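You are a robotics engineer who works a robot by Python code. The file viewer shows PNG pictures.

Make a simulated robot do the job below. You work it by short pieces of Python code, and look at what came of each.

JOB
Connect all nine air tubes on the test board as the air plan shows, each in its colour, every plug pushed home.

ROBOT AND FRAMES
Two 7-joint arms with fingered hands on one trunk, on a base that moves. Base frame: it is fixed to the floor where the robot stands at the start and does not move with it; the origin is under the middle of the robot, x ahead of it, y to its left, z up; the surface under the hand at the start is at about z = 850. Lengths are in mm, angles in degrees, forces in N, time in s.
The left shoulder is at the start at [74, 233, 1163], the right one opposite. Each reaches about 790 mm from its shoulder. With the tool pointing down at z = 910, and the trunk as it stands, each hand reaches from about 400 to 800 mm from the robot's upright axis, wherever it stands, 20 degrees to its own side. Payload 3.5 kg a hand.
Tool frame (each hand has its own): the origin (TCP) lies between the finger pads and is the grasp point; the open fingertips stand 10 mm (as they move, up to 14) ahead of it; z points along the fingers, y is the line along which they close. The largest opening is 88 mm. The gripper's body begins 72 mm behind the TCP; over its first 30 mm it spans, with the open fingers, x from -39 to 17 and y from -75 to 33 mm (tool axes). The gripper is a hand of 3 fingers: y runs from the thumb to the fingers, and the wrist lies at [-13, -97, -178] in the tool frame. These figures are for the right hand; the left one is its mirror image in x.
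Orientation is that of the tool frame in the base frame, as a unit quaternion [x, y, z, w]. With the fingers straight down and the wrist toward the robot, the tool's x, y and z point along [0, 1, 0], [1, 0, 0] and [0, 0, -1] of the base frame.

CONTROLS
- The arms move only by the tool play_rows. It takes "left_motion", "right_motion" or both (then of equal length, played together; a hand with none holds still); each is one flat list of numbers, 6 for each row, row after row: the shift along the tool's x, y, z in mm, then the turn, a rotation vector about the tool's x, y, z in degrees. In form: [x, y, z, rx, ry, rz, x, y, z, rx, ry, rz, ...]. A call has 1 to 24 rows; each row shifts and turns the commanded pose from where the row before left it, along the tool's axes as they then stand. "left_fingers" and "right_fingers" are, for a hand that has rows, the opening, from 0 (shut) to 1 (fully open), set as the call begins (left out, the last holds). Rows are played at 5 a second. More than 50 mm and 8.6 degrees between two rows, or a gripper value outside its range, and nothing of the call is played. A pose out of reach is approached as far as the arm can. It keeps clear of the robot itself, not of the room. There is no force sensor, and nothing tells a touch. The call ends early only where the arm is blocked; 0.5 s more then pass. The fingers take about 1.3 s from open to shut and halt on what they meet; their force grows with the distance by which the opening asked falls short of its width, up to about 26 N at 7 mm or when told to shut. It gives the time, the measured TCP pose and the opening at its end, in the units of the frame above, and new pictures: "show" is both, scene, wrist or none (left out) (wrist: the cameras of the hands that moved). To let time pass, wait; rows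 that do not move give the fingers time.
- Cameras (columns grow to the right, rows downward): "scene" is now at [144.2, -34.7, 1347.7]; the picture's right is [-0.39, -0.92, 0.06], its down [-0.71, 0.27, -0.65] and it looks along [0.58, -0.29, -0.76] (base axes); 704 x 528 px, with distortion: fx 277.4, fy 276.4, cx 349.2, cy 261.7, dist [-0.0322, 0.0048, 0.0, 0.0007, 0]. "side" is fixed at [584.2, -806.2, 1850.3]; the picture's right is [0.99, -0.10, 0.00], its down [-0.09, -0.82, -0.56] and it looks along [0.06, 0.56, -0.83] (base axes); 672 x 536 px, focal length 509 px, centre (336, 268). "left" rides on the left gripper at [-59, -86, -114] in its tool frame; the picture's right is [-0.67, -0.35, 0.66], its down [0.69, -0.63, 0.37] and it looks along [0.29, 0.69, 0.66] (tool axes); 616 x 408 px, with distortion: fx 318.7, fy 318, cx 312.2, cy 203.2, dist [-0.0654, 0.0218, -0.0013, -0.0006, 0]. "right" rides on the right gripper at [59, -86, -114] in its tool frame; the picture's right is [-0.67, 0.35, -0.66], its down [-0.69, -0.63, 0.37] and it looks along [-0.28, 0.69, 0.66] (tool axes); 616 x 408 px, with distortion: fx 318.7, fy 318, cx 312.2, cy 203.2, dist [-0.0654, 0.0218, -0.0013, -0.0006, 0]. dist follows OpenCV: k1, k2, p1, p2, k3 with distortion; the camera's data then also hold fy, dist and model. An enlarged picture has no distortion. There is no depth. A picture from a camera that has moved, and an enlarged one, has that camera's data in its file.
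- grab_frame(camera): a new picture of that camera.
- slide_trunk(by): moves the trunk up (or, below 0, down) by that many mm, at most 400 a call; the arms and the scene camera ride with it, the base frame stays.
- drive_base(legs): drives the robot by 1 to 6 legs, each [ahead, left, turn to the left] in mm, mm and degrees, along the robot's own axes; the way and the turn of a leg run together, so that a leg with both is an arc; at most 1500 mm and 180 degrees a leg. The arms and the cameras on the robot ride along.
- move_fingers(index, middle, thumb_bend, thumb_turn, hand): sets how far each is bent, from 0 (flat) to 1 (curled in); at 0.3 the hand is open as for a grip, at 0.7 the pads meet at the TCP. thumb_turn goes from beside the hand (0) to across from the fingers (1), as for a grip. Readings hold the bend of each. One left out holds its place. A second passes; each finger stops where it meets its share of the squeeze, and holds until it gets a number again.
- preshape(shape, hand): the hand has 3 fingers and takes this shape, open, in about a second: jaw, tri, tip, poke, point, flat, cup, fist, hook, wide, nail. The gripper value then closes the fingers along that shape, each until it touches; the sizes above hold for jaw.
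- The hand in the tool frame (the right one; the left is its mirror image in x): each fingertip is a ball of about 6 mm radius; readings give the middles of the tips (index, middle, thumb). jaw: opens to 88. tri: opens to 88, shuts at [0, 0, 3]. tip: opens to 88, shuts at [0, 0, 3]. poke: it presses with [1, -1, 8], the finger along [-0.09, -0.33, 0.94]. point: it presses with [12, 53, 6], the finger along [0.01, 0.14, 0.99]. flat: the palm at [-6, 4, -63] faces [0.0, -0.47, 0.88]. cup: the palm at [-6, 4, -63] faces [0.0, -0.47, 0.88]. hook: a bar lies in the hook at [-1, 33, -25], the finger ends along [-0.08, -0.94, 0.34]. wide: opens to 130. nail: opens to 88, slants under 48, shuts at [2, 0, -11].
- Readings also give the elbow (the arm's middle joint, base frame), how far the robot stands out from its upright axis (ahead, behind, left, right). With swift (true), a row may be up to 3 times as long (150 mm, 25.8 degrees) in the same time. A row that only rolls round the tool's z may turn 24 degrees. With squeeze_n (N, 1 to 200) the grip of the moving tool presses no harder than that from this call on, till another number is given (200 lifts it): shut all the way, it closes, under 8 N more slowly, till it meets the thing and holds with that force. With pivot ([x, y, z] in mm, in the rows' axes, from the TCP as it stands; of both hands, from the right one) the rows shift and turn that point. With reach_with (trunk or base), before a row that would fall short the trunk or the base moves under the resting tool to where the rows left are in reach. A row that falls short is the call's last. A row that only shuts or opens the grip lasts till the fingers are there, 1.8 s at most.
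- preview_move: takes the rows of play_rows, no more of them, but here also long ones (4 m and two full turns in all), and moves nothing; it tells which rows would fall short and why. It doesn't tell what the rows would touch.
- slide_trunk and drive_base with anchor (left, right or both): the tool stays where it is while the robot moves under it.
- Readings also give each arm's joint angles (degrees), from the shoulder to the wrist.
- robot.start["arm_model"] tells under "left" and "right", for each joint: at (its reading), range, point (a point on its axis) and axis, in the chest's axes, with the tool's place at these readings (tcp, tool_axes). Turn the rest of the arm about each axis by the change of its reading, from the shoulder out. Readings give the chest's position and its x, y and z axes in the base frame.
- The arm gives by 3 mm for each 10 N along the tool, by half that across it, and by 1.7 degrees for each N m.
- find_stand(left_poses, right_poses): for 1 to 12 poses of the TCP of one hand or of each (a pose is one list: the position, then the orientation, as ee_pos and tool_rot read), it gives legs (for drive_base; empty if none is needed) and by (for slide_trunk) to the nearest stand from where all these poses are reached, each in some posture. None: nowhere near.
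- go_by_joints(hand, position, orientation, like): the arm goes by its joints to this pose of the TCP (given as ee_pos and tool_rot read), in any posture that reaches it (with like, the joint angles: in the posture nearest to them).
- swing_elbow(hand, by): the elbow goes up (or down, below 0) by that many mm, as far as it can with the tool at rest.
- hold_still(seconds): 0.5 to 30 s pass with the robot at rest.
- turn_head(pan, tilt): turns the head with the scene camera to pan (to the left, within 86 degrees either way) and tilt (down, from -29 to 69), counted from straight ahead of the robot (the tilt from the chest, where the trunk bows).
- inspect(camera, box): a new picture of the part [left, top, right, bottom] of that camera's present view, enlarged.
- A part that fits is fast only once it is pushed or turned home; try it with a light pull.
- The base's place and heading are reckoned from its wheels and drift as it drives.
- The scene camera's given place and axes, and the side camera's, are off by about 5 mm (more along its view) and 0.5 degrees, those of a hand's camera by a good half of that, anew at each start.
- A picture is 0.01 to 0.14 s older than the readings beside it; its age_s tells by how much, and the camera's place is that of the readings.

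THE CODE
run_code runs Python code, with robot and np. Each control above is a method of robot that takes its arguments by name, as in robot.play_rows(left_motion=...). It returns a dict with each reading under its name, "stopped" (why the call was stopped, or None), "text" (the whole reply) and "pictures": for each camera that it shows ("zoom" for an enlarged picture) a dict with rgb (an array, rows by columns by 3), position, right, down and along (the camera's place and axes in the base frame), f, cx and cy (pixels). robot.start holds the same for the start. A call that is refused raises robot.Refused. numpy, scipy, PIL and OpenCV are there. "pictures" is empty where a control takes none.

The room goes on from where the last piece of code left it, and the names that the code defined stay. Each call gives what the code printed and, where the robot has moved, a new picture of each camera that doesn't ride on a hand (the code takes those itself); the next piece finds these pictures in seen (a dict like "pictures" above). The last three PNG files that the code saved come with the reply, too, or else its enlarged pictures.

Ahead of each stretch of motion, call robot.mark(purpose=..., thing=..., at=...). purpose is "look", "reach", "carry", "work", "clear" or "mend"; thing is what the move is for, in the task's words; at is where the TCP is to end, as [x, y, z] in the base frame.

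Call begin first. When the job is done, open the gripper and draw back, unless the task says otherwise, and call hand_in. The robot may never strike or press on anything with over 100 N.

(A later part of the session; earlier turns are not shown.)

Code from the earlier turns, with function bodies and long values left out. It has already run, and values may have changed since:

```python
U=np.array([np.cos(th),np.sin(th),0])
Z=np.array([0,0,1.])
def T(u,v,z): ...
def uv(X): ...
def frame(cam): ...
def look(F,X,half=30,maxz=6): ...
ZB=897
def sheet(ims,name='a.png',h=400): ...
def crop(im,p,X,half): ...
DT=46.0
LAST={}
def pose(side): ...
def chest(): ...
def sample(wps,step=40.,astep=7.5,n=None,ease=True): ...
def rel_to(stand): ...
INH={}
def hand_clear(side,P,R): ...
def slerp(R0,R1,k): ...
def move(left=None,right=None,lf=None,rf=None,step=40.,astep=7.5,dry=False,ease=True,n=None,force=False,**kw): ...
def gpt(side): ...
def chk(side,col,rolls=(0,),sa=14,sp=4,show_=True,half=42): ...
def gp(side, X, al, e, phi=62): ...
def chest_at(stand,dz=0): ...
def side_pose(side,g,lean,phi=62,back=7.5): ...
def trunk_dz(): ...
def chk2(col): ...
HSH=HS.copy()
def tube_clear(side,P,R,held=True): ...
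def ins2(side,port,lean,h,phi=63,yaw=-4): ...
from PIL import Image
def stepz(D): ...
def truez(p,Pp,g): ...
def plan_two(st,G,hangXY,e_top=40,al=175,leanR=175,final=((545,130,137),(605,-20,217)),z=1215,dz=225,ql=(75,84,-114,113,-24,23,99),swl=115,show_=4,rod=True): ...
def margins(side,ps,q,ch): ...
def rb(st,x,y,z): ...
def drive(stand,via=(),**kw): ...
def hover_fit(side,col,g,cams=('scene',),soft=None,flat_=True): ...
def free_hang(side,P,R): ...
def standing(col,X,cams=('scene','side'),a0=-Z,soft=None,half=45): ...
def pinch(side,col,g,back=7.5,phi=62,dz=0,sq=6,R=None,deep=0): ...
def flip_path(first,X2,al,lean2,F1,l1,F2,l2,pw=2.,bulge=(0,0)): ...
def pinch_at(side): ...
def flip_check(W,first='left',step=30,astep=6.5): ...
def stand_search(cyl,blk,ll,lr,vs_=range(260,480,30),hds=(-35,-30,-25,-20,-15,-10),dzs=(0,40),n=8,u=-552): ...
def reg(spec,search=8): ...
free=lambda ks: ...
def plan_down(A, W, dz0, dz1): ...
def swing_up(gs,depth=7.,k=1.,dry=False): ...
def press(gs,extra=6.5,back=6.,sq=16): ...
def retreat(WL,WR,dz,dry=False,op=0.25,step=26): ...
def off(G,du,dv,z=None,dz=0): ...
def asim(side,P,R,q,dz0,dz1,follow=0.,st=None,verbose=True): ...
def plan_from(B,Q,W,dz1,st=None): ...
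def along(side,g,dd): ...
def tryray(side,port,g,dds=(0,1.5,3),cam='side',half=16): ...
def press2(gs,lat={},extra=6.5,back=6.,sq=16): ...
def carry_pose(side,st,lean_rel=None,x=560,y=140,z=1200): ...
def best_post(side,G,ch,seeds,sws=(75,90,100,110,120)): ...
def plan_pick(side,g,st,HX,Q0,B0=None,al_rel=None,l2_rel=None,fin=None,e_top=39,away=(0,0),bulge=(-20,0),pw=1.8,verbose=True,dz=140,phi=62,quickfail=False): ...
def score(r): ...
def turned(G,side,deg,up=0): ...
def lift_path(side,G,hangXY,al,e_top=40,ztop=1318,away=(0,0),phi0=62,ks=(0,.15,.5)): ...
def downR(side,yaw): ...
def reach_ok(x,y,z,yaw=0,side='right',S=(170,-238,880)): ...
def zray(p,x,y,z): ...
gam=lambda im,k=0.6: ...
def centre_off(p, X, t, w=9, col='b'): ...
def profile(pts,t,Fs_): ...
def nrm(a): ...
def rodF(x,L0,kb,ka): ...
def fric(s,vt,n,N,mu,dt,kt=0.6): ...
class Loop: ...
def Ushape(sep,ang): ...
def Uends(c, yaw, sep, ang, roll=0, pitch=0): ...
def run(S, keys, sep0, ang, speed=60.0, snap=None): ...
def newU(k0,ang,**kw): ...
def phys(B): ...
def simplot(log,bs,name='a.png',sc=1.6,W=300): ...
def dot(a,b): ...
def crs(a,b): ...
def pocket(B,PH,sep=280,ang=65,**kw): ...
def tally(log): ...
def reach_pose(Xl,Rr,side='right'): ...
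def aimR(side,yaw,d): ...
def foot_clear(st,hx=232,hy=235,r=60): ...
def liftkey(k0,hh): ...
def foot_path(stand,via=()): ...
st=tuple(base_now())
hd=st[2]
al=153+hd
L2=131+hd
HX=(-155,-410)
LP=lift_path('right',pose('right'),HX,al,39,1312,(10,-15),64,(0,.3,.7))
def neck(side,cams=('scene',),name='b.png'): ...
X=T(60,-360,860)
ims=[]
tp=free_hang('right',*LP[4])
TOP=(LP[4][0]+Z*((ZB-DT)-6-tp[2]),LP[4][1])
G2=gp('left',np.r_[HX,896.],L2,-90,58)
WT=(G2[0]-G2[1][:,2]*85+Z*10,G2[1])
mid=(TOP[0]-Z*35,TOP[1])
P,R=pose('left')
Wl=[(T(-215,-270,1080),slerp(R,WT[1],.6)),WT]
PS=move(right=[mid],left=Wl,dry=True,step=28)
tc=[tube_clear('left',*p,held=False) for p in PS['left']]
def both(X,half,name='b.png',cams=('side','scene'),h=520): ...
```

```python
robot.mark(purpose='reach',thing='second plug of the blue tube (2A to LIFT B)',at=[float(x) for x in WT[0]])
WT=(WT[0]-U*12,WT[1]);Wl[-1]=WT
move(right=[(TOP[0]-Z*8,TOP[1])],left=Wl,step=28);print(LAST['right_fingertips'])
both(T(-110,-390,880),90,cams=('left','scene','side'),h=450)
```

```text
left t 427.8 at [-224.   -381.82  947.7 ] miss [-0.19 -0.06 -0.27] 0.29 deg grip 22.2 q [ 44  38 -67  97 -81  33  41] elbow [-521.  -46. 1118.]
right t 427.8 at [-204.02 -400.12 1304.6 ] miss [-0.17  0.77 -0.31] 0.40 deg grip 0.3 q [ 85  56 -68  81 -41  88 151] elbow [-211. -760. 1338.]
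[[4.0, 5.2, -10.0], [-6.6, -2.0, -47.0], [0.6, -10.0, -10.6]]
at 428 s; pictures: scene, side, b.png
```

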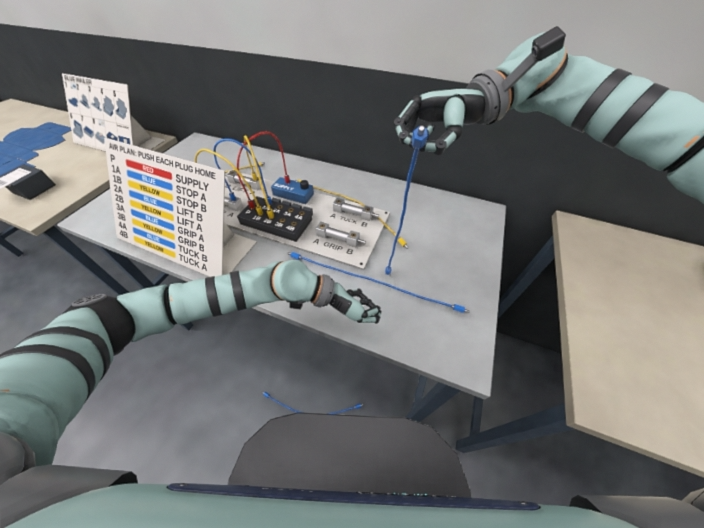

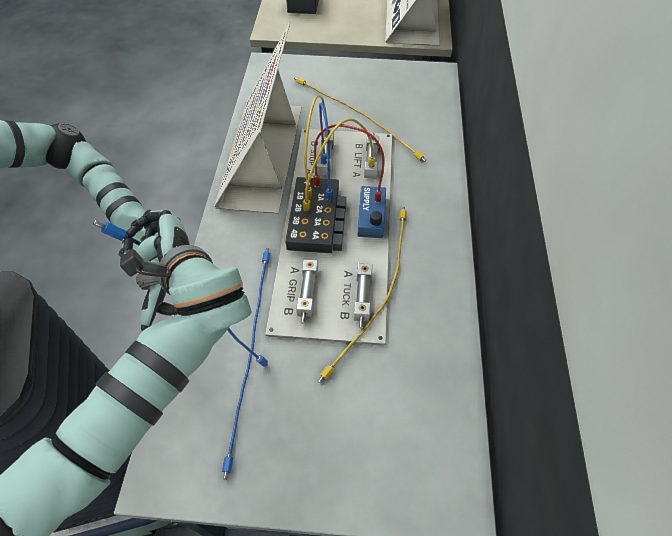

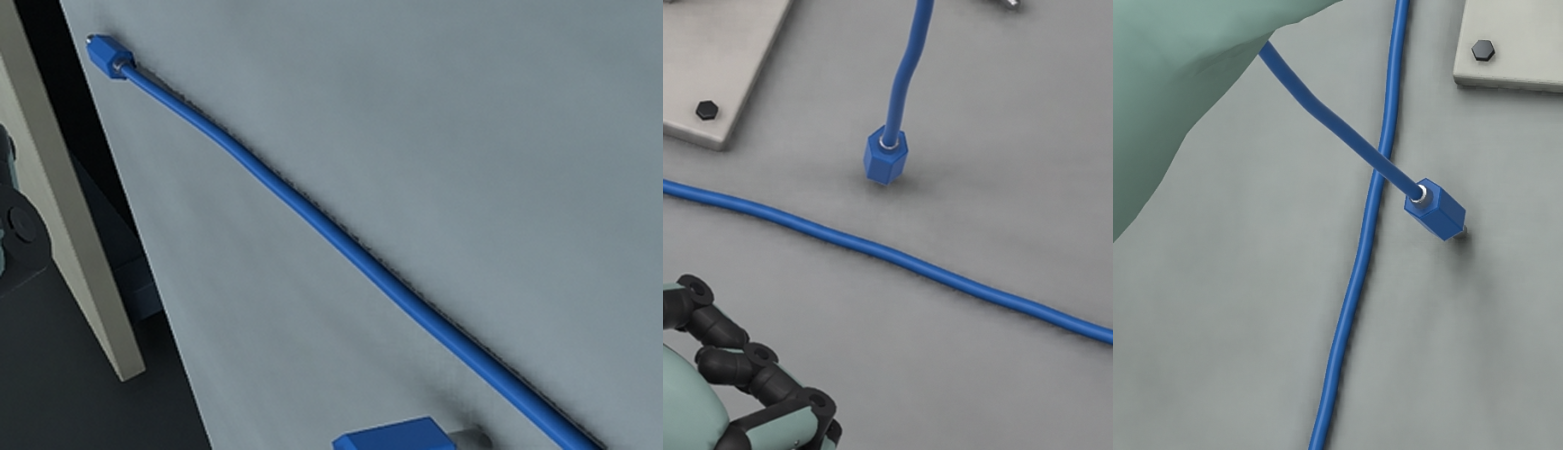

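```python
import os,glob,inspect,time
import re
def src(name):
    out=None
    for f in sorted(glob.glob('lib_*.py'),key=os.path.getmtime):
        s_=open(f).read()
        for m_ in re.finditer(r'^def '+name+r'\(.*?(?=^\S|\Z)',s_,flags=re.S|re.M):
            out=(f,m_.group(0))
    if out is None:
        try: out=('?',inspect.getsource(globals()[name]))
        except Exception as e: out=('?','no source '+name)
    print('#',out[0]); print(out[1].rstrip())
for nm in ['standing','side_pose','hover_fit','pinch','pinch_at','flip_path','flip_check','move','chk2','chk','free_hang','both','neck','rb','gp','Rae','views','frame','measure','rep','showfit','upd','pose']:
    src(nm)
```

```text
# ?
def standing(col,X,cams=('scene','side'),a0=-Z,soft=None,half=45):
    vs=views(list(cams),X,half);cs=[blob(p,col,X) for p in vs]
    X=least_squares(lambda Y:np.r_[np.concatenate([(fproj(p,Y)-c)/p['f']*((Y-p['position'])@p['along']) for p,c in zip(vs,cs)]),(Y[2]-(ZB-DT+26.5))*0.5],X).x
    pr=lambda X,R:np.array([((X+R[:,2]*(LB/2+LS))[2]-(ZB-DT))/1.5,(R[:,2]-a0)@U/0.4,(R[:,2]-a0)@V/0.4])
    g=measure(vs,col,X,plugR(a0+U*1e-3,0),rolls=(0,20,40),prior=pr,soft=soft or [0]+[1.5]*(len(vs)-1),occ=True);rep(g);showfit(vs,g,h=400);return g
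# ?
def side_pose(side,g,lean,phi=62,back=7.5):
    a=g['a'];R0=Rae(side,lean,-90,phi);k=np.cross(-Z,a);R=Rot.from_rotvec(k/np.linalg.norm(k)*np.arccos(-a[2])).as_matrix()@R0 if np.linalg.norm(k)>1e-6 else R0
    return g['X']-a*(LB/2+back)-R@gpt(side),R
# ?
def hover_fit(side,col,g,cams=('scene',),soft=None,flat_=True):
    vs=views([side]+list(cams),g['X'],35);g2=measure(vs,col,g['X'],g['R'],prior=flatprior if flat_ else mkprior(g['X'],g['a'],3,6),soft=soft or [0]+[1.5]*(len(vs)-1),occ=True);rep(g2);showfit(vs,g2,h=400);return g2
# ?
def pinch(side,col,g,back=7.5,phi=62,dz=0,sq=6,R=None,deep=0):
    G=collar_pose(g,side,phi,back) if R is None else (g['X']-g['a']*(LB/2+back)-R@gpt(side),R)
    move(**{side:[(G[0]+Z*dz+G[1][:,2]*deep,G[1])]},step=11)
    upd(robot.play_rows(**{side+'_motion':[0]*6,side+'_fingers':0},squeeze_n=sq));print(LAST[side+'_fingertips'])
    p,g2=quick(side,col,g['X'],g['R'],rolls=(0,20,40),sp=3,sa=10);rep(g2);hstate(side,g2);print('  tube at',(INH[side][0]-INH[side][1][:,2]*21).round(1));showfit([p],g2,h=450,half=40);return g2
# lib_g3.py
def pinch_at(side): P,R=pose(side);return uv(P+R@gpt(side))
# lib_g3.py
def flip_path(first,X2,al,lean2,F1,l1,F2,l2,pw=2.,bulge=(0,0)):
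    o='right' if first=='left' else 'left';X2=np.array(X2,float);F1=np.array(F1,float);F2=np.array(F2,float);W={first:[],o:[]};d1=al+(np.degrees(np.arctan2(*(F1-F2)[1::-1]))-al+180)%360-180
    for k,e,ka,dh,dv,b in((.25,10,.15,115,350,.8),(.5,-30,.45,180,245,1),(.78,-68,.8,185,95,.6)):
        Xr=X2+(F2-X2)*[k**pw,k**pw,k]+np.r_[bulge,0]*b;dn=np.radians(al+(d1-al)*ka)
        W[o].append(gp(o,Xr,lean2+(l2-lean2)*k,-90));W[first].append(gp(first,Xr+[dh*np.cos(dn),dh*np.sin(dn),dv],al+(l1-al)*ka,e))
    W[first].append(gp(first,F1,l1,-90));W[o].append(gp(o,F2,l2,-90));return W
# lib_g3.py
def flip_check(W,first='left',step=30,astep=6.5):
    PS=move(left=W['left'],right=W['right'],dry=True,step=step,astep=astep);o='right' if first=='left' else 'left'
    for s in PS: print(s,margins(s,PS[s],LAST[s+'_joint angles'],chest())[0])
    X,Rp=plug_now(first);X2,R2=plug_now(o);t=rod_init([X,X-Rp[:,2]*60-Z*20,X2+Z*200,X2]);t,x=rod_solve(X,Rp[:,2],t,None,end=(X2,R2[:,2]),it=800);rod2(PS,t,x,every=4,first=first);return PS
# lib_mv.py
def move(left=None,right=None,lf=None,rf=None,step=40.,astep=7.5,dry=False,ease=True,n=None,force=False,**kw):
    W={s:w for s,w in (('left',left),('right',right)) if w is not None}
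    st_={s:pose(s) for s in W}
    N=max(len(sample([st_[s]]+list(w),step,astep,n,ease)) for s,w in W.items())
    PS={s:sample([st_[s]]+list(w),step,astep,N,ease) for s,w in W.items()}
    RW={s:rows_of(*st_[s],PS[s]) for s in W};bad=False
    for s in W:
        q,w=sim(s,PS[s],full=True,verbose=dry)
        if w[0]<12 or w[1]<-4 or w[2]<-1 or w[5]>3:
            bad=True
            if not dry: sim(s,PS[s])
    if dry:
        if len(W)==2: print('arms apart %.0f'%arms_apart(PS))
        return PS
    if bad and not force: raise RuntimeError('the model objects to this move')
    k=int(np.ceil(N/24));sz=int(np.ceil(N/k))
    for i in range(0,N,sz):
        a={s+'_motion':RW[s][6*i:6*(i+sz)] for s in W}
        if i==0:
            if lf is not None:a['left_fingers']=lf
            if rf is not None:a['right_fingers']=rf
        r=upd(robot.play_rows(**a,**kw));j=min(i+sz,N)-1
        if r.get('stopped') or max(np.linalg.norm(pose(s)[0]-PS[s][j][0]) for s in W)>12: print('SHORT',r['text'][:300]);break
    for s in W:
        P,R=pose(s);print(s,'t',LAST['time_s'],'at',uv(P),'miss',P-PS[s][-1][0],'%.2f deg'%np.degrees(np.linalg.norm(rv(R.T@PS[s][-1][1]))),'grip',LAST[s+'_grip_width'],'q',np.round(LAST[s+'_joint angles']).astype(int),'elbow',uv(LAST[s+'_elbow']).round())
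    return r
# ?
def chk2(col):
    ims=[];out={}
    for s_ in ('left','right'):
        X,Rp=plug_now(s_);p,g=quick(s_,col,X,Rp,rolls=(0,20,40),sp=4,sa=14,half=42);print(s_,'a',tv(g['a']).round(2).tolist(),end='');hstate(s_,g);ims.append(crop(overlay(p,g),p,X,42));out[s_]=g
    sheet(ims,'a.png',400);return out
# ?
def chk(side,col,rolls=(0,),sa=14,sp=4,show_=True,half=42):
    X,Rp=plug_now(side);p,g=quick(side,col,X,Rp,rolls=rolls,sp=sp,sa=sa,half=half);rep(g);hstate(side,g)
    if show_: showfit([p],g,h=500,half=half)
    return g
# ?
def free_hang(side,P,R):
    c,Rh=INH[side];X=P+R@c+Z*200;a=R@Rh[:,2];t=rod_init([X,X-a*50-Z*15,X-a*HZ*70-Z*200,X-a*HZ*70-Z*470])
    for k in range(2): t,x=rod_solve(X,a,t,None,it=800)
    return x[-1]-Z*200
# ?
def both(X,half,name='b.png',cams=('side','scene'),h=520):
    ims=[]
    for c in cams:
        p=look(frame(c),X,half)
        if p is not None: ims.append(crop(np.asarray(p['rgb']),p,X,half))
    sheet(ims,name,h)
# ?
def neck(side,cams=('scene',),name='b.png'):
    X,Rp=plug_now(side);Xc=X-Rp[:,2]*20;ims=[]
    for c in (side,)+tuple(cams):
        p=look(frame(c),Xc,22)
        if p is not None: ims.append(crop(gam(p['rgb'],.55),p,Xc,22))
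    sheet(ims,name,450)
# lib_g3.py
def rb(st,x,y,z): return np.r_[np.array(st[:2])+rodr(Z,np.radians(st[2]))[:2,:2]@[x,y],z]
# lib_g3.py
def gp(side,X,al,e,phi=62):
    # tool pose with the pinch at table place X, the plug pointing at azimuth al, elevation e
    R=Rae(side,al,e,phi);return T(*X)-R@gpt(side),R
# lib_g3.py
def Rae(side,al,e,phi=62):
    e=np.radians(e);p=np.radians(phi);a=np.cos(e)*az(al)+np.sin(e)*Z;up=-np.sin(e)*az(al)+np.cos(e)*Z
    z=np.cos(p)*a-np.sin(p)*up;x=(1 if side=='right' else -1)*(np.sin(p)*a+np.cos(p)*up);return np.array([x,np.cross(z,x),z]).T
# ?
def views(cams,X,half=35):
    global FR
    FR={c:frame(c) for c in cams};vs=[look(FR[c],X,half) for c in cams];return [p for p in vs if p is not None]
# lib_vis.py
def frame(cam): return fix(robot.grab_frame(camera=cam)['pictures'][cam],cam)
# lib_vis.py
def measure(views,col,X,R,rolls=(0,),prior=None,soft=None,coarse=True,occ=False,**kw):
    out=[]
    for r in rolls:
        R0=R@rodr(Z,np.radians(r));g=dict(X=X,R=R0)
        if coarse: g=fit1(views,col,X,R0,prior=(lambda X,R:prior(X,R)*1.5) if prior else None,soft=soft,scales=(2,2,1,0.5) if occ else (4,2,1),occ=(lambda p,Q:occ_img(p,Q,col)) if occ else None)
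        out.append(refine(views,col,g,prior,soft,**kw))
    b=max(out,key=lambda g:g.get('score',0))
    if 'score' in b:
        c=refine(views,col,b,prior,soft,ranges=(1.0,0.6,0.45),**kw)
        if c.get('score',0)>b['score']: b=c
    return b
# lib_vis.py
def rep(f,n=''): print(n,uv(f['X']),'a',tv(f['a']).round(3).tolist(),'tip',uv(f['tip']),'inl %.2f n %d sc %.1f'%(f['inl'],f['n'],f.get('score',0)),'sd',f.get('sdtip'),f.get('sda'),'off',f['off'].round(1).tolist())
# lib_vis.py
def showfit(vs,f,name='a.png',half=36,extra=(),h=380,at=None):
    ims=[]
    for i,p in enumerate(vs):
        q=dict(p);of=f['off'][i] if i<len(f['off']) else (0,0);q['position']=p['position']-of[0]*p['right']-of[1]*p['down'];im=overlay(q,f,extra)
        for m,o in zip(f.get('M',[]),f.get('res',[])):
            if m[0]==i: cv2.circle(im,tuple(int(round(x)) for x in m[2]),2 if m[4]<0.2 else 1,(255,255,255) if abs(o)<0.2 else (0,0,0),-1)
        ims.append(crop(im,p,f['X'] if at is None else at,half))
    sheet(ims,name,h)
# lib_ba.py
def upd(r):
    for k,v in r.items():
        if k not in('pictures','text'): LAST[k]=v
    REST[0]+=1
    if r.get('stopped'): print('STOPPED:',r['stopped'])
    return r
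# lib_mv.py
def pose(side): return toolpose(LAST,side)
at 428 s; pictures: none, as the robot has not moved
```

```python
print(st,hd,al,L2,HX,trunk_dz(),uv(pose('right')[0]),uv(pose('left')[0]))
X0=T(-75,-375,ZB-DT+25)
both(X0,70,'b.png')
Image.fromarray(np.asarray(frame('scene')['rgb'])).save('c.png')
g=standing('b',X0)
```

```text
(np.float64(-618.190907772782), np.float64(-479.5436610083309), np.float64(19.84022196870304)) 19.84022196870304 172.84022196870305 150.84022196870305 (-155, -410) 137.0 [-204.02 -400.12 1304.6 ] [-224.   -381.82  947.7 ]
 [ -73.73 -377.66  875.64] a [0.279, 0.06, -0.958] tip [ -66.09 -376.02  849.37] inl 0.57 n 70 sc 6.9 sd [0.89 0.37 1.08] [0.56 0.67 1.28] off [[0.0, 0.0], [-0.1, 0.2]]
at 428 s; pictures: b.png, c.png, a.png
```

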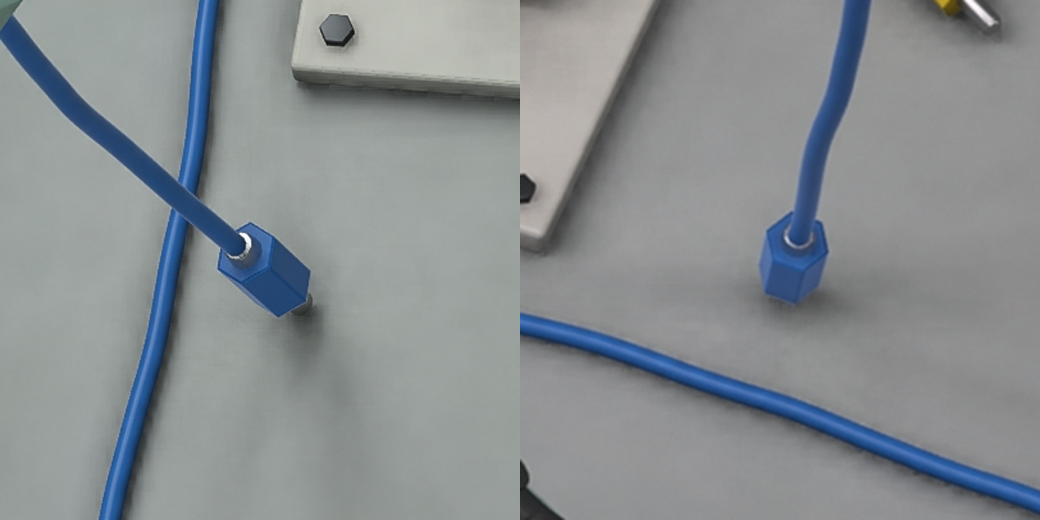

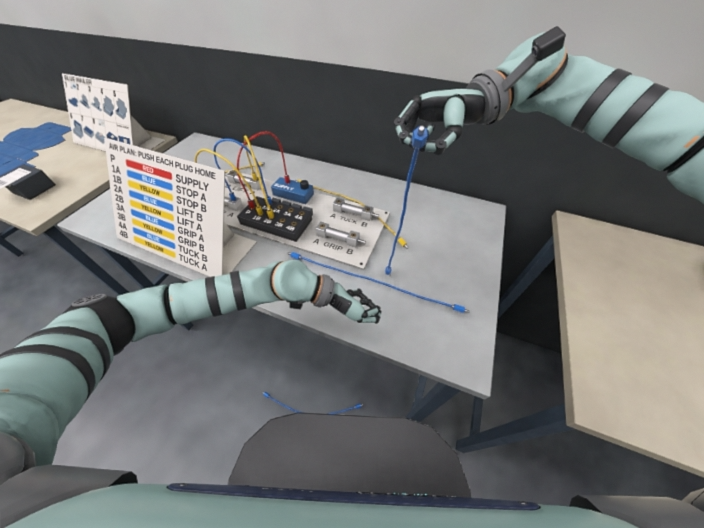

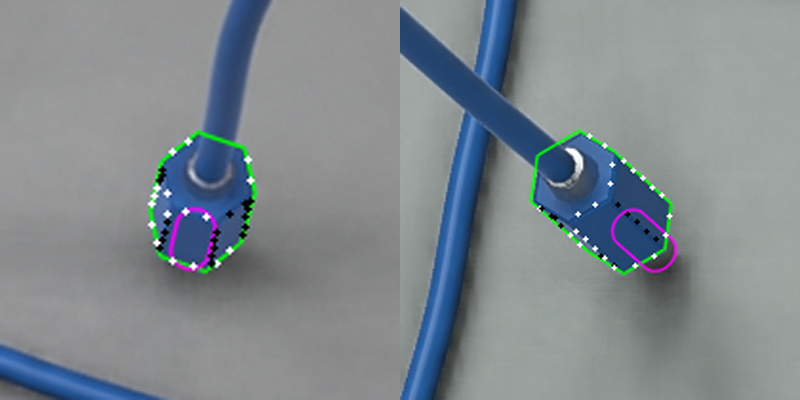

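```python
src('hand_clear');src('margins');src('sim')
for lean in (140,151,165,180):
  for phi in (55,62):
    G=side_pose('left',g,lean,phi); H=(G[0]-G[1][:,2]*20,G[1])
    PS=sample([pose('left'),H,G],30,6)
    m=margins('left',PS,LAST['left_joint angles'],chest())
    print(lean,phi,uv(G[0]),m[0],hand_clear('left',*G))
```

```text
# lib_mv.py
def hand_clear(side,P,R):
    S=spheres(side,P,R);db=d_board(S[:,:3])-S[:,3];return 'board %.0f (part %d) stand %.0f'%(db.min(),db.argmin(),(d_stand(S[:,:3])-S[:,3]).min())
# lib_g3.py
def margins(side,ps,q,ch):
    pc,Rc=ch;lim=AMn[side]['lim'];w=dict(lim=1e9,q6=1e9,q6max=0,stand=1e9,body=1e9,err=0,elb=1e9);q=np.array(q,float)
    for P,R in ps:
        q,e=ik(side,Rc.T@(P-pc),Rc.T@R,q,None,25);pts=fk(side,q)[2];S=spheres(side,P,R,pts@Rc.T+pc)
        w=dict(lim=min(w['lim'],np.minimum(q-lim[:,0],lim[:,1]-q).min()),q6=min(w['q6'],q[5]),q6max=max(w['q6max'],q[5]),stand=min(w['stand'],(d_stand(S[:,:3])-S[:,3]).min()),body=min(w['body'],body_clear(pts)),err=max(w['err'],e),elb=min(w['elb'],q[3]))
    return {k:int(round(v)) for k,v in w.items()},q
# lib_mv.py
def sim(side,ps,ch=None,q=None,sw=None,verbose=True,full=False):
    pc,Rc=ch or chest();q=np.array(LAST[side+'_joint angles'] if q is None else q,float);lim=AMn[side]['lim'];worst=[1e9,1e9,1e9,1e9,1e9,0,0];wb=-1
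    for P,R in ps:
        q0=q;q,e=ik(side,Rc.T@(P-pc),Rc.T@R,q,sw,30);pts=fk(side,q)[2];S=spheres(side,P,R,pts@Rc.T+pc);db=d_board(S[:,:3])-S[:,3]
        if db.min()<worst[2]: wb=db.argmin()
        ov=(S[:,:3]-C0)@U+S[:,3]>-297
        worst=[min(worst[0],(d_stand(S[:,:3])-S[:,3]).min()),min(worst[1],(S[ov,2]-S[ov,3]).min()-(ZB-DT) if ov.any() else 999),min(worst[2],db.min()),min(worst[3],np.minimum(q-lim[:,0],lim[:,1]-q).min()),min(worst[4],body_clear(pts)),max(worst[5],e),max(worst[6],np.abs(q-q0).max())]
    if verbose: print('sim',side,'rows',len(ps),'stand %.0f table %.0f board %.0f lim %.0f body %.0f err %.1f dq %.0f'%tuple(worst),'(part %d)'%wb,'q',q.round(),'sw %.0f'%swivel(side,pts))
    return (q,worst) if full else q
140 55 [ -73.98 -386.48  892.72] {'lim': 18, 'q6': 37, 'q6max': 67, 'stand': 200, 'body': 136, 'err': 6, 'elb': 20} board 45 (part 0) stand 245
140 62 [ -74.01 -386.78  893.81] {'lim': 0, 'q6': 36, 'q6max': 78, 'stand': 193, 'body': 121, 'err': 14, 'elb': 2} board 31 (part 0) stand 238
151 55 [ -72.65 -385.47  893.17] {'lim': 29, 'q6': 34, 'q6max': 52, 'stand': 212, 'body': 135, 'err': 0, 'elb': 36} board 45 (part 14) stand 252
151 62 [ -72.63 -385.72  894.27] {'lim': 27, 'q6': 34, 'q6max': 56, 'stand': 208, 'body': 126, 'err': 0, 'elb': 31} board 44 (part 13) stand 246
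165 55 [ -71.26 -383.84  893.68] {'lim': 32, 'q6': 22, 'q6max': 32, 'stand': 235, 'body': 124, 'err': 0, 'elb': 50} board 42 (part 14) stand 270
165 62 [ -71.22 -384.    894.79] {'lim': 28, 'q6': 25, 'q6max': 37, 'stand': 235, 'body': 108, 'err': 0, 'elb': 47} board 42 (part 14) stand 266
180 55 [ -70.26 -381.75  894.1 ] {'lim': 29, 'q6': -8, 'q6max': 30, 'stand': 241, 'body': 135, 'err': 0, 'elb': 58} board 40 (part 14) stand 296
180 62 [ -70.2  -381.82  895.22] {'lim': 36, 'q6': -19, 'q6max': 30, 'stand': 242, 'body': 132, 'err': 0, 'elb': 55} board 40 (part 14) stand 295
at 428 s; pictures: none, as the robot has not moved
```

```python
L2=153.
G=side_pose('left',g,L2,59); H=(G[0]-G[1][:,2]*20,G[1])
m,qG=margins('left',sample([pose('left'),H,G],30,6),LAST['left_joint angles'],chest());print(m)
W=flip_path('right',uv(G[0]+G[1]@gpt('left')),al,L2,rb(st,585,-125,1212),226+hd,rb(st,585,125,1215),146+hd,pw=1.8,bulge=(-20,0))
print('left',margins('left',sample([G]+W['left'],30,6),qG,chest()))
print('right',margins('right',sample([pose('right')]+W['right'],30,6),LAST['right_joint angles'],chest()))
for w_ in W['right']: print(uv(w_[0]))
print(pinch_at('right'))
```

```text
{'lim': 29, 'q6': 34, 'q6max': 51, 'stand': 213, 'body': 129, 'err': 0, 'elb': 36}
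left ({'lim': 32, 'q6': 42, 'q6max': 59, 'stand': 140, 'body': 137, 'err': 0, 'elb': 42}, array([ 65.92,  55.04, -48.01,  80.59, -66.96,  59.13,  38.48]))
right ({'lim': 22, 'q6': 63, 'q6max': 93, 'stand': 433, 'body': 237, 'err': 0, 'elb': 67}, array([ 71.59,  51.48, -53.98,  67.36, -59.67,  76.11,  16.66]))
[-215.26 -379.13 1316.89]
[-233.72 -441.67 1291.22]
[-120.44 -418.18 1234.05]
[ -24.59 -389.24 1209.54]
[-196.98 -404.09 1309.95]
at 428 s; pictures: none, as the robot has not moved
```

```python
robot.mark(purpose='reach',thing='blue tube, second plug (2A - LIFT B)',at=G[0].tolist())
move(left=[H],step=30)
g=hover_fit('left','b',g,cams=('scene','side'),flat_=False)
```

```text
left t 429.4 at [ -88.23 -378.68  900.6 ] miss [ 1.67 -0.82  0.64] 0.56 deg grip 22.2 q [ 46  12 -53  50 -69  46 -11] elbow [-464. -160. 1086.]
 [ -72.58 -378.24  877.59] a [0.272, 0.064, -0.96] tip [ -65.12 -376.48  851.28] inl 0.60 n 93 sc 15.8 sd [0.31 0.6  0.14] [0.39 0.62 0.87] off [[0.0, 0.0], [-1.0, 1.9], [-1.2, 0.5]]
at 429 s; pictures: scene, side, a.png
```

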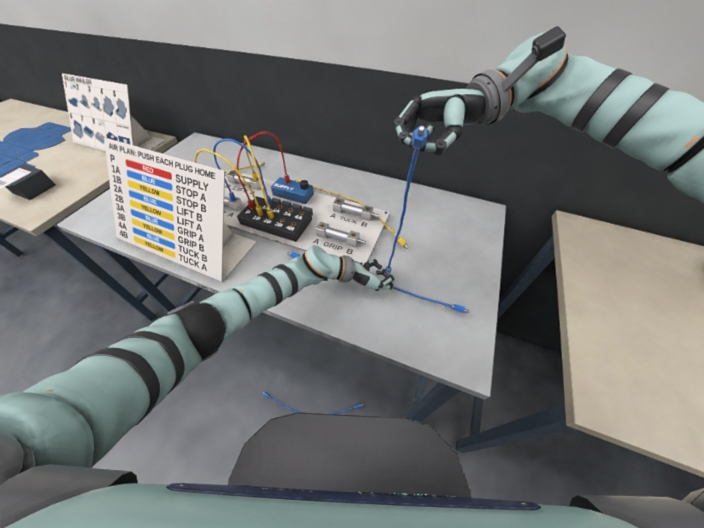

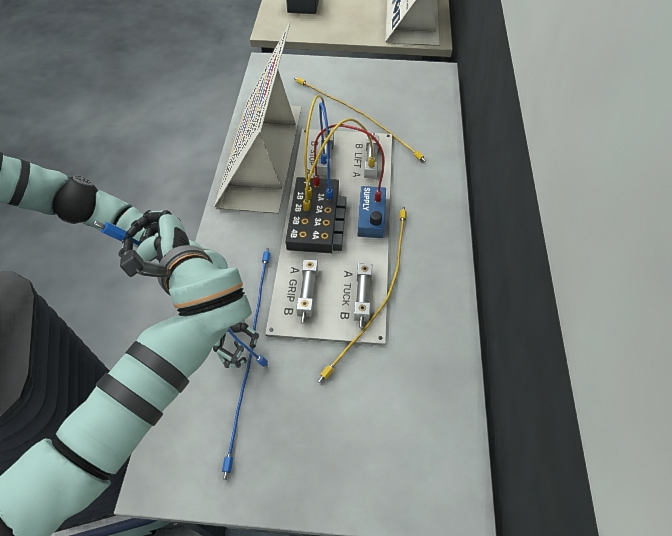

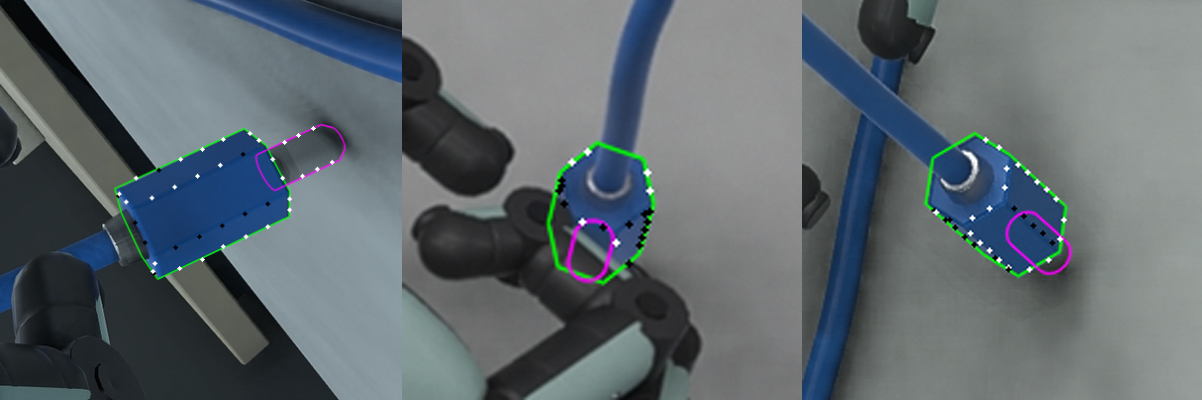

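```python
G=side_pose('left',g,L2,59)
g2=pinch('left','b',g,R=G[1],sq=12,deep=1.5)
```

```text
left t 430.7 at [ -70.84 -388.58  895.5 ] miss [-1.32 -1.81  0.18] 0.22 deg grip 22.2 q [ 49   7 -51  40 -68  49 -16] elbow [-447. -185. 1093.]
[[-2.7, 5.1, -10.2], [6.7, -2.5, -43.4], [-1.5, -10.9, -11.3]]
 [ -73.06 -380.65  877.4 ] a [0.252, 0.067, -0.966] tip [ -66.16 -378.82  850.94] inl 0.88 n 40 sc 13.5 sd [0.26 0.58 0.17] [0.7  1.1  1.01] off [[0.0, 0.0]]
  centre [-19.86  -2.96   0.98] phi 60.2 yaw 0.5 off-flat -6 tips in plug [[-7.0, -4.5, -20.4], [7.7, 1.9, -22.1]] inl 0.88 n 40
  tube at [-1.6 -3.1 -9.4]
at 432 s; pictures: scene, side, a.png
```

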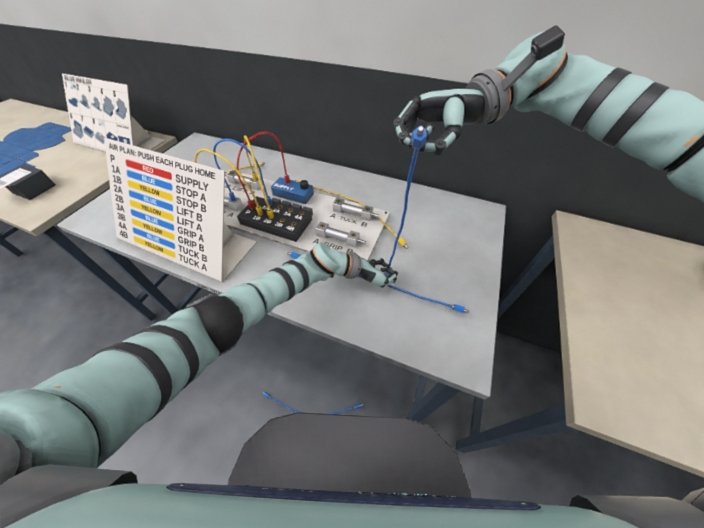

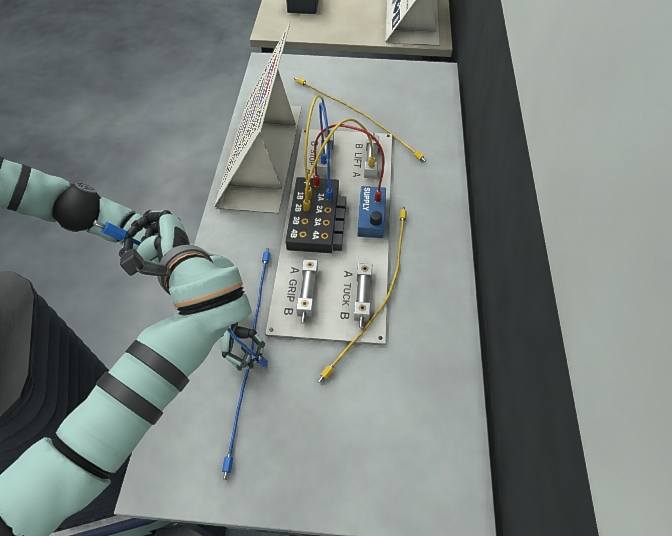

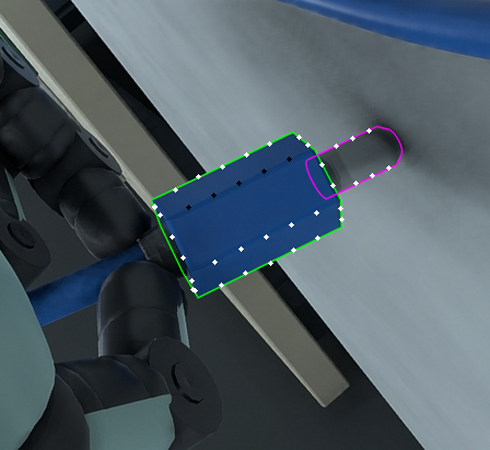

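```python
gs=chk2('b')
W=flip_path('right',pinch_at('left'),al,L2,rb(st,585,-125,1212),226+hd,rb(st,585,125,1215),146+hd,pw=1.8,bulge=(-20,0))
PS=flip_check(W,first='right')
```

```text
left a [0.25, 0.07, -0.97]  centre [-19.81  -2.82   1.17] phi 60.5 yaw 0.4 off-flat -6 tips in plug [[-7.4, 3.4, -20.4], [5.5, -6.1, -22.1]] inl 0.82 n 40
right a [-0.7, -0.05, 0.72]  centre [21.97 -4.97 -0.95] phi 69.6 yaw -8.0 off-flat 24 tips in plug [[7.2, -2.6, -21.2], [-8.3, -1.1, -22.5]] inl 0.78 n 36
sim left rows 24 stand 140 table 32 board 53 lim 31 body 135 err 0.2 dq 10 (part 14) q [ 66.  55. -49.  81. -66.  59.  38.] sw 75
sim right rows 24 stand 433 table 343 board 341 lim 22 body 238 err 0.3 dq 14 (part 15) q [ 72.  52. -54.  68. -60.  76.  17.] sw 78
arms apart 158
left {'lim': 31, 'q6': 41, 'q6max': 59, 'stand': 140, 'body': 135, 'err': 0, 'elb': 41}
right {'lim': 22, 'q6': 62, 'q6max': 93, 'stand': 433, 'body': 238, 'err': 0, 'elb': 68}
   0 chord 464 top 1327 hands 29 21 torque right phi 10 all 10; other phi 0 all 2 miss 4.3
   4 chord 407 top 1333 hands 27 25 torque right phi 7 all 7; other phi -7 all 10 miss 4.7
   8 chord 347 top 1318 hands 27 26 torque right phi 6 all 6; other phi -10 all 14 miss 4.7
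   12 chord 306 top 1323 hands 28 26 torque right phi 5 all 5; other phi -9 all 14 miss 4.6
   16 chord 247 top 1340 hands 28 26 torque right phi 3 all 5; other phi -5 all 14 miss 4.3
   20 chord 232 top 1360 hands 27 24 torque right phi 2 all 3; other phi -1 all 7 miss 3.7
   23 chord 253 top 1362 hands 25 22 torque right phi 1 all 2; other phi -1 all 2 miss 3.2
at 432 s; pictures: a.png
```

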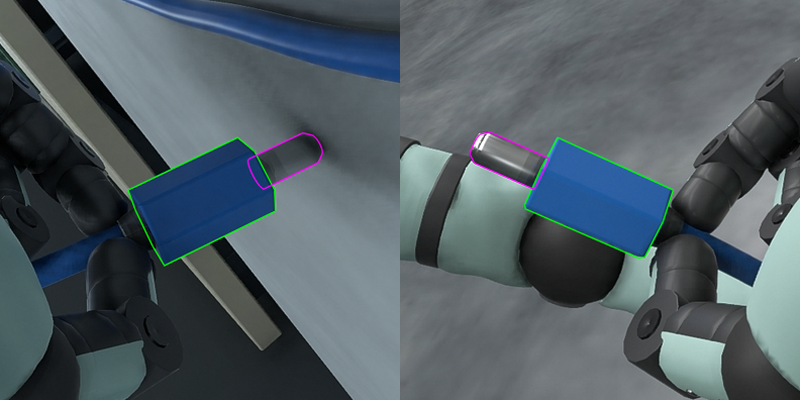

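```python
robot.mark(purpose='carry',thing='blue tube (2A - LIFT B)',at=W['left'][-1][0].tolist())
move(left=W['left'],right=W['right'],step=30,astep=6.5)
gs=chk2('b')
```

```text
left t 438.4 at [-105.99 -167.25 1212.2 ] miss [-3.31  1.76 -0.34] 0.22 deg grip 1.2 q [ 65  56 -48  83 -67  58  40] elbow [-509.   14. 1261.]
right t 438.4 at [ -25.06 -386.99 1208.8 ] miss [-0.13  2.3  -0.74] 0.32 deg grip 0.6 q [ 71  52 -53  69 -60  75  18] elbow [-212. -761. 1271.]
left a [-0.0, 0.04, -1.0]  centre [-20.45  -3.32   1.56] phi 62.5 yaw -1.7 off-flat -11 tips in plug [[-6.2, 2.1, -21.4], [4.7, -7.3, -22.5]] inl 0.93 n 28
right a [0.07, -0.17, -0.98]  centre [22.15 -5.03 -0.62] phi 69.2 yaw -7.9 off-flat 2 tips in plug [[5.6, -5.1, -22.0], [-8.1, 2.2, -22.8]] inl 0.95 n 40
at 438 s; pictures: scene, side, a.png
```

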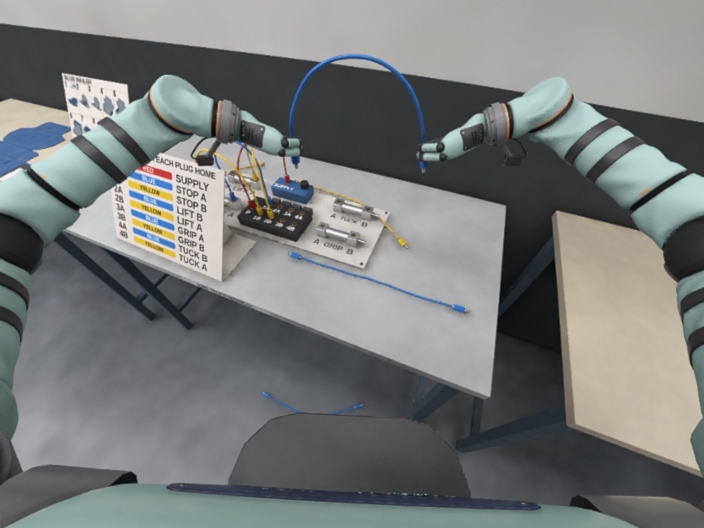

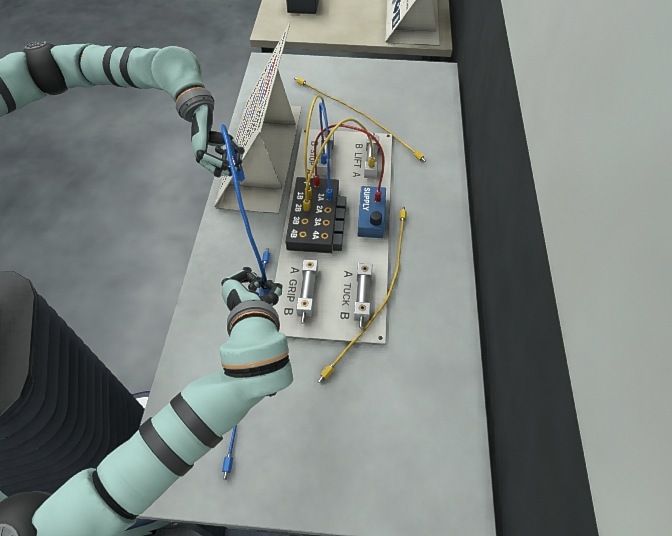

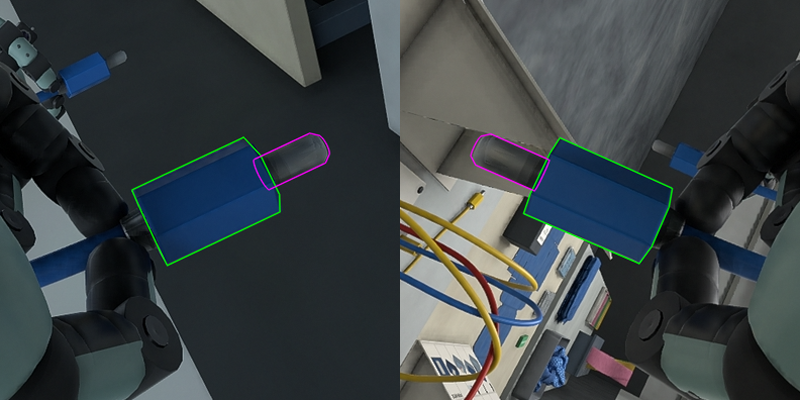

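```python
print(HSH)
for phi,yaw in ((63,-4),(65,-6),(67,-7),(69,-8)):
  for lean in (225,232,238,245,255,265,275):
    G=ins2('right','2A',lean,-13,phi,yaw);G6=ins2('right','2A',lean,6,phi,yaw)
    tc=[tube_clear('right',*p) for p in (G,G6)]
    print(phi,yaw,lean,hand_clear('right',*G),{k:min(t[k] for t in tc) for k in tc[0]})
print()
for lean in (120,130,140,150,160):
    G=ins2('left','LIFTB',lean,-13,62,-3);G6=ins2('left','LIFTB',lean,6,62,-3)
    tc=[tube_clear('left',*p) for p in (G,G6)]
    print(lean,hand_clear('left',*G),{k:min(t[k] for t in tc) for k in tc[0]})
```

```text
[[  63.  -97. -125.   20.]
 [  30.  -80. -130.   10.]
 [ -13.  -64. -134.   41.]
 [ -13.  -82. -158.   44.]
 [ -10.  -38. -105.   26.]
 [  -8.  -12.  -88.   22.]
 [  -5.   10.  -72.   20.]
 [   8.   25.  -52.   10.]
 [ -14.   25.  -50.   10.]
 [   3.   27.  -28.    8.]
 [ -14.   22.  -22.    8.]
 [  -9.    3.  -27.    8.]
 [   8.  -45.  -70.   15.]
 [   3.  -34.  -38.    9.]
 [   2.  -22.  -10.    9.]
 [   1.   17.  -14.    8.]]
63 -4 225 board 10 (part 0) stand 117 {'P': (55, 10), '1A': (14, 10), '1B': (22, 9), '2B': (-7, 7)}
63 -4 232 board 10 (part 0) stand 118 {'P': (57, 10), '1A': (17, 10), '1B': (24, 9), '2B': (-2, 7)}
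63 -4 238 board 8 (part 9) stand 120 {'P': (58, 10), '1A': (19, 10), '1B': (27, 9), '2B': (2, 8)}
63 -4 245 board 7 (part 9) stand 122 {'P': (61, 10), '1A': (22, 10), '1B': (30, 10), '2B': (5, 8)}
63 -4 255 board 6 (part 9) stand 126 {'P': (64, 10), '1A': (23, 16), '1B': (32, 10), '2B': (7, 9)}
63 -4 265 board 7 (part 9) stand 131 {'P': (69, 10), '1A': (23, 16), '1B': (34, 10), '2B': (10, 9)}
63 -4 275 board 6 (part 15) stand 134 {'P': (73, 15), '1A': (24, 16), '1B': (38, 10), '2B': (14, 9)}
65 -6 225 board 2 (part 0) stand 119 {'P': (58, 10), '1A': (16, 10), '1B': (24, 9), '2B': (-5, 7)}
65 -6 232 board 2 (part 0) stand 120 {'P': (60, 10), '1A': (18, 10), '1B': (27, 9), '2B': (0, 7)}
65 -6 238 board 6 (part 0) stand 122 {'P': (62, 10), '1A': (21, 10), '1B': (29, 9), '2B': (4, 8)}
65 -6 245 board 8 (part 9) stand 124 {'P': (64, 10), '1A': (24, 10), '1B': (33, 9), '2B': (7, 9)}
65 -6 255 board 7 (part 9) stand 129 {'P': (67, 10), '1A': (25, 16), '1B': (35, 10), '2B': (8, 9)}
65 -6 265 board 6 (part 0) stand 133 {'P': (71, 15), '1A': (25, 16), '1B': (38, 10), '2B': (12, 9)}
65 -6 275 board 9 (part 15) stand 137 {'P': (75, 15), '1A': (25, 16), '1B': (41, 10), '2B': (17, 9)}
67 -7 225 board -4 (part 0) stand 119 {'P': (60, 10), '1A': (18, 10), '1B': (25, 9), '2B': (-4, 7)}
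67 -7 232 board -4 (part 0) stand 121 {'P': (62, 10), '1A': (21, 10), '1B': (28, 9), '2B': (2, 7)}
67 -7 238 board 0 (part 0) stand 123 {'P': (64, 10), '1A': (23, 10), '1B': (31, 9), '2B': (6, 8)}
67 -7 245 board 8 (part 9) stand 125 {'P': (66, 10), '1A': (25, 15), '1B': (34, 9), '2B': (7, 9)}
67 -7 255 board 8 (part 9) stand 130 {'P': (70, 15), '1A': (26, 16), '1B': (37, 10), '2B': (9, 9)}
67 -7 265 board 1 (part 0) stand 135 {'P': (73, 15), '1A': (26, 16), '1B': (40, 10), '2B': (13, 9)}
67 -7 275 board 8 (part 0) stand 139 {'P': (76, 16), '1A': (26, 16), '1B': (44, 15), '2B': (18, 10)}
69 -8 225 board -10 (part 0) stand 120 {'P': (63, 10), '1A': (20, 10), '1B': (26, 9), '2B': (-2, 7)}
69 -8 232 board -10 (part 0) stand 122 {'P': (65, 10), '1A': (23, 15), '1B': (30, 9), '2B': (4, 7)}
69 -8 238 board -5 (part 0) stand 124 {'P': (67, 10), '1A': (25, 15), '1B': (33, 9), '2B': (7, 8)}
69 -8 245 board 8 (part 9) stand 127 {'P': (69, 15), '1A': (27, 15), '1B': (36, 9), '2B': (8, 9)}
69 -8 255 board 8 (part 9) stand 132 {'P': (72, 15), '1A': (27, 16), '1B': (39, 10), '2B': (11, 9)}
69 -8 265 board -4 (part 0) stand 137 {'P': (75, 15), '1A': (27, 16), '1B': (43, 15), '2B': (15, 9)}
69 -8 275 board 4 (part 0) stand 140 {'P': (77, 16), '1A': (27, 16), '1B': (46, 15), '2B': (20, 10)}

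120 board 27 (part 14) stand 185 {'P': (199, 10), '1A': (124, 9), '1B': (71, 7), '2B': (85, 10)}
130 board 27 (part 14) stand 180 {'P': (195, 9), '1A': (120, 9), '1B': (66, 6), '2B': (81, 10)}
140 board 27 (part 14) stand 165 {'P': (191, 9), '1A': (115, 7), '1B': (59, 6), '2B': (77, 10)}
150 board 27 (part 14) stand 139 {'P': (188, 9), '1A': (108, 7), '1B': (53, 6), '2B': (74, 10)}
160 board 28 (part 14) stand 115 {'P': (181, 7), '1A': (102, 6), '1B': (49, 6), '2B': (71, 10)}
at 438 s; pictures: none, as the robot has not moved
```

```python
def try_stand(stn,dz,G,Q=None,P0=None,dz0=None):
    # carry pose rides with the base; trunk sinks with hands anchored; then the arms go down
    Rw,tw=rel_to(stn);out={}
    for s_ in G:
        P,R=pose(s_);P,R=Rw@P+tw,Rw@R
        q=asim(s_,P,R,np.array(LAST[s_+'_joint angles'],float),trunk_dz(),dz,st=stn,verbose=False)
        ps=sample([(P,R),off(G[s_],0,0,z=1150),G[s_],off(G[s_],0,0,dz=-22)],40,8)
        m,q=margins(s_,ps,q,chest_at(stn,dz));out[s_]=(m['lim'],m['q6'],m['stand'],m['err'],m['elb'])
    return out
import itertools
for lr in (238,246):
  G={'left':ins2('left','LIFTB',135,6,62,-3),'right':ins2('right','2A',lr,6,66,-7)}
  for v_,h_,dz in itertools.product((300,330,360),(0,-8),(-80,-30)):
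    stn=np.array([-552.,v_,h_]);print(lr,v_,h_,dz,round(foot_clear(stn)),try_stand(stn,dz,G))
```

```text
238 300 0 -80 -11 {'left': (39, 66, 35, 0, 41), 'right': (43, 91, 91, 0, 54)}
238 300 0 -30 -11 {'left': (36, 70, 30, 0, 38), 'right': (45, 87, 91, 0, 50)}
238 300 -8 -80 -25 {'left': (58, 60, 58, 0, 60), 'right': (37, 94, 91, 0, 39)}
238 300 -8 -30 -25 {'left': (56, 63, 55, 0, 58), 'right': (27, 90, 91, 0, 29)}
238 330 0 -80 19 {'left': (34, 64, 40, 0, 36), 'right': (34, 91, 71, 0, 48)}
238 330 0 -30 19 {'left': (32, 69, 35, 0, 34), 'right': (36, 86, 88, 0, 42)}
238 330 -8 -80 1 {'left': (54, 58, 66, 0, 56), 'right': (22, 94, 91, 0, 28)}
238 330 -8 -30 1 {'left': (54, 61, 61, 0, 56), 'right': (3, 90, 34, 7, 5)}
238 360 0 -80 49 {'left': (31, 63, 43, 0, 33), 'right': (22, 91, 52, 0, 37)}
238 360 0 -30 49 {'left': (25, 68, 32, 0, 27), 'right': (23, 86, 67, 0, 29)}
238 360 -8 -80 30 {'left': (53, 56, 71, 0, 55), 'right': (0, 93, 69, 47, 11)}
238 360 -8 -30 30 {'left': (51, 59, 66, 0, 53), 'right': (0, 89, -13, 56, 2)}
246 300 0 -80 -11 {'left': (39, 66, 35, 0, 41), 'right': (23, 93, 91, 0, 42)}
246 300 0 -30 -11 {'left': (36, 70, 30, 0, 38), 'right': (23, 88, 92, 0, 35)}
246 300 -8 -80 -25 {'left': (58, 60, 58, 0, 60), 'right': (0, 94, 78, 72, 13)}
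246 300 -8 -30 -25 {'left': (56, 63, 55, 0, 58), 'right': (0, 90, 10, 40, 2)}
246 330 0 -80 19 {'left': (34, 64, 40, 0, 36), 'right': (6, 92, 70, 0, 32)}
246 330 0 -30 19 {'left': (32, 69, 35, 0, 34), 'right': (4, 88, 40, 0, 15)}
246 330 -8 -80 1 {'left': (54, 58, 66, 0, 56), 'right': (0, 95, -37, 333, 2)}
246 330 -8 -30 1 {'left': (54, 61, 61, 0, 56), 'right': (0, 90, -4, 61, 2)}
246 360 0 -80 49 {'left': (31, 63, 43, 0, 33), 'right': (0, 92, -51, 395, 2)}
246 360 0 -30 49 {'left': (25, 68, 32, 0, 27), 'right': (0, 87, -27, 365, 2)}
246 360 -8 -80 30 {'left': (53, 56, 71, 0, 55), 'right': (0, 95, 11, 178, 2)}
246 360 -8 -30 30 {'left': (51, 59, 66, 0, 53), 'right': (0, 91, -1, 97, 2)}
at 438 s; pictures: none, as the robot has not moved
```

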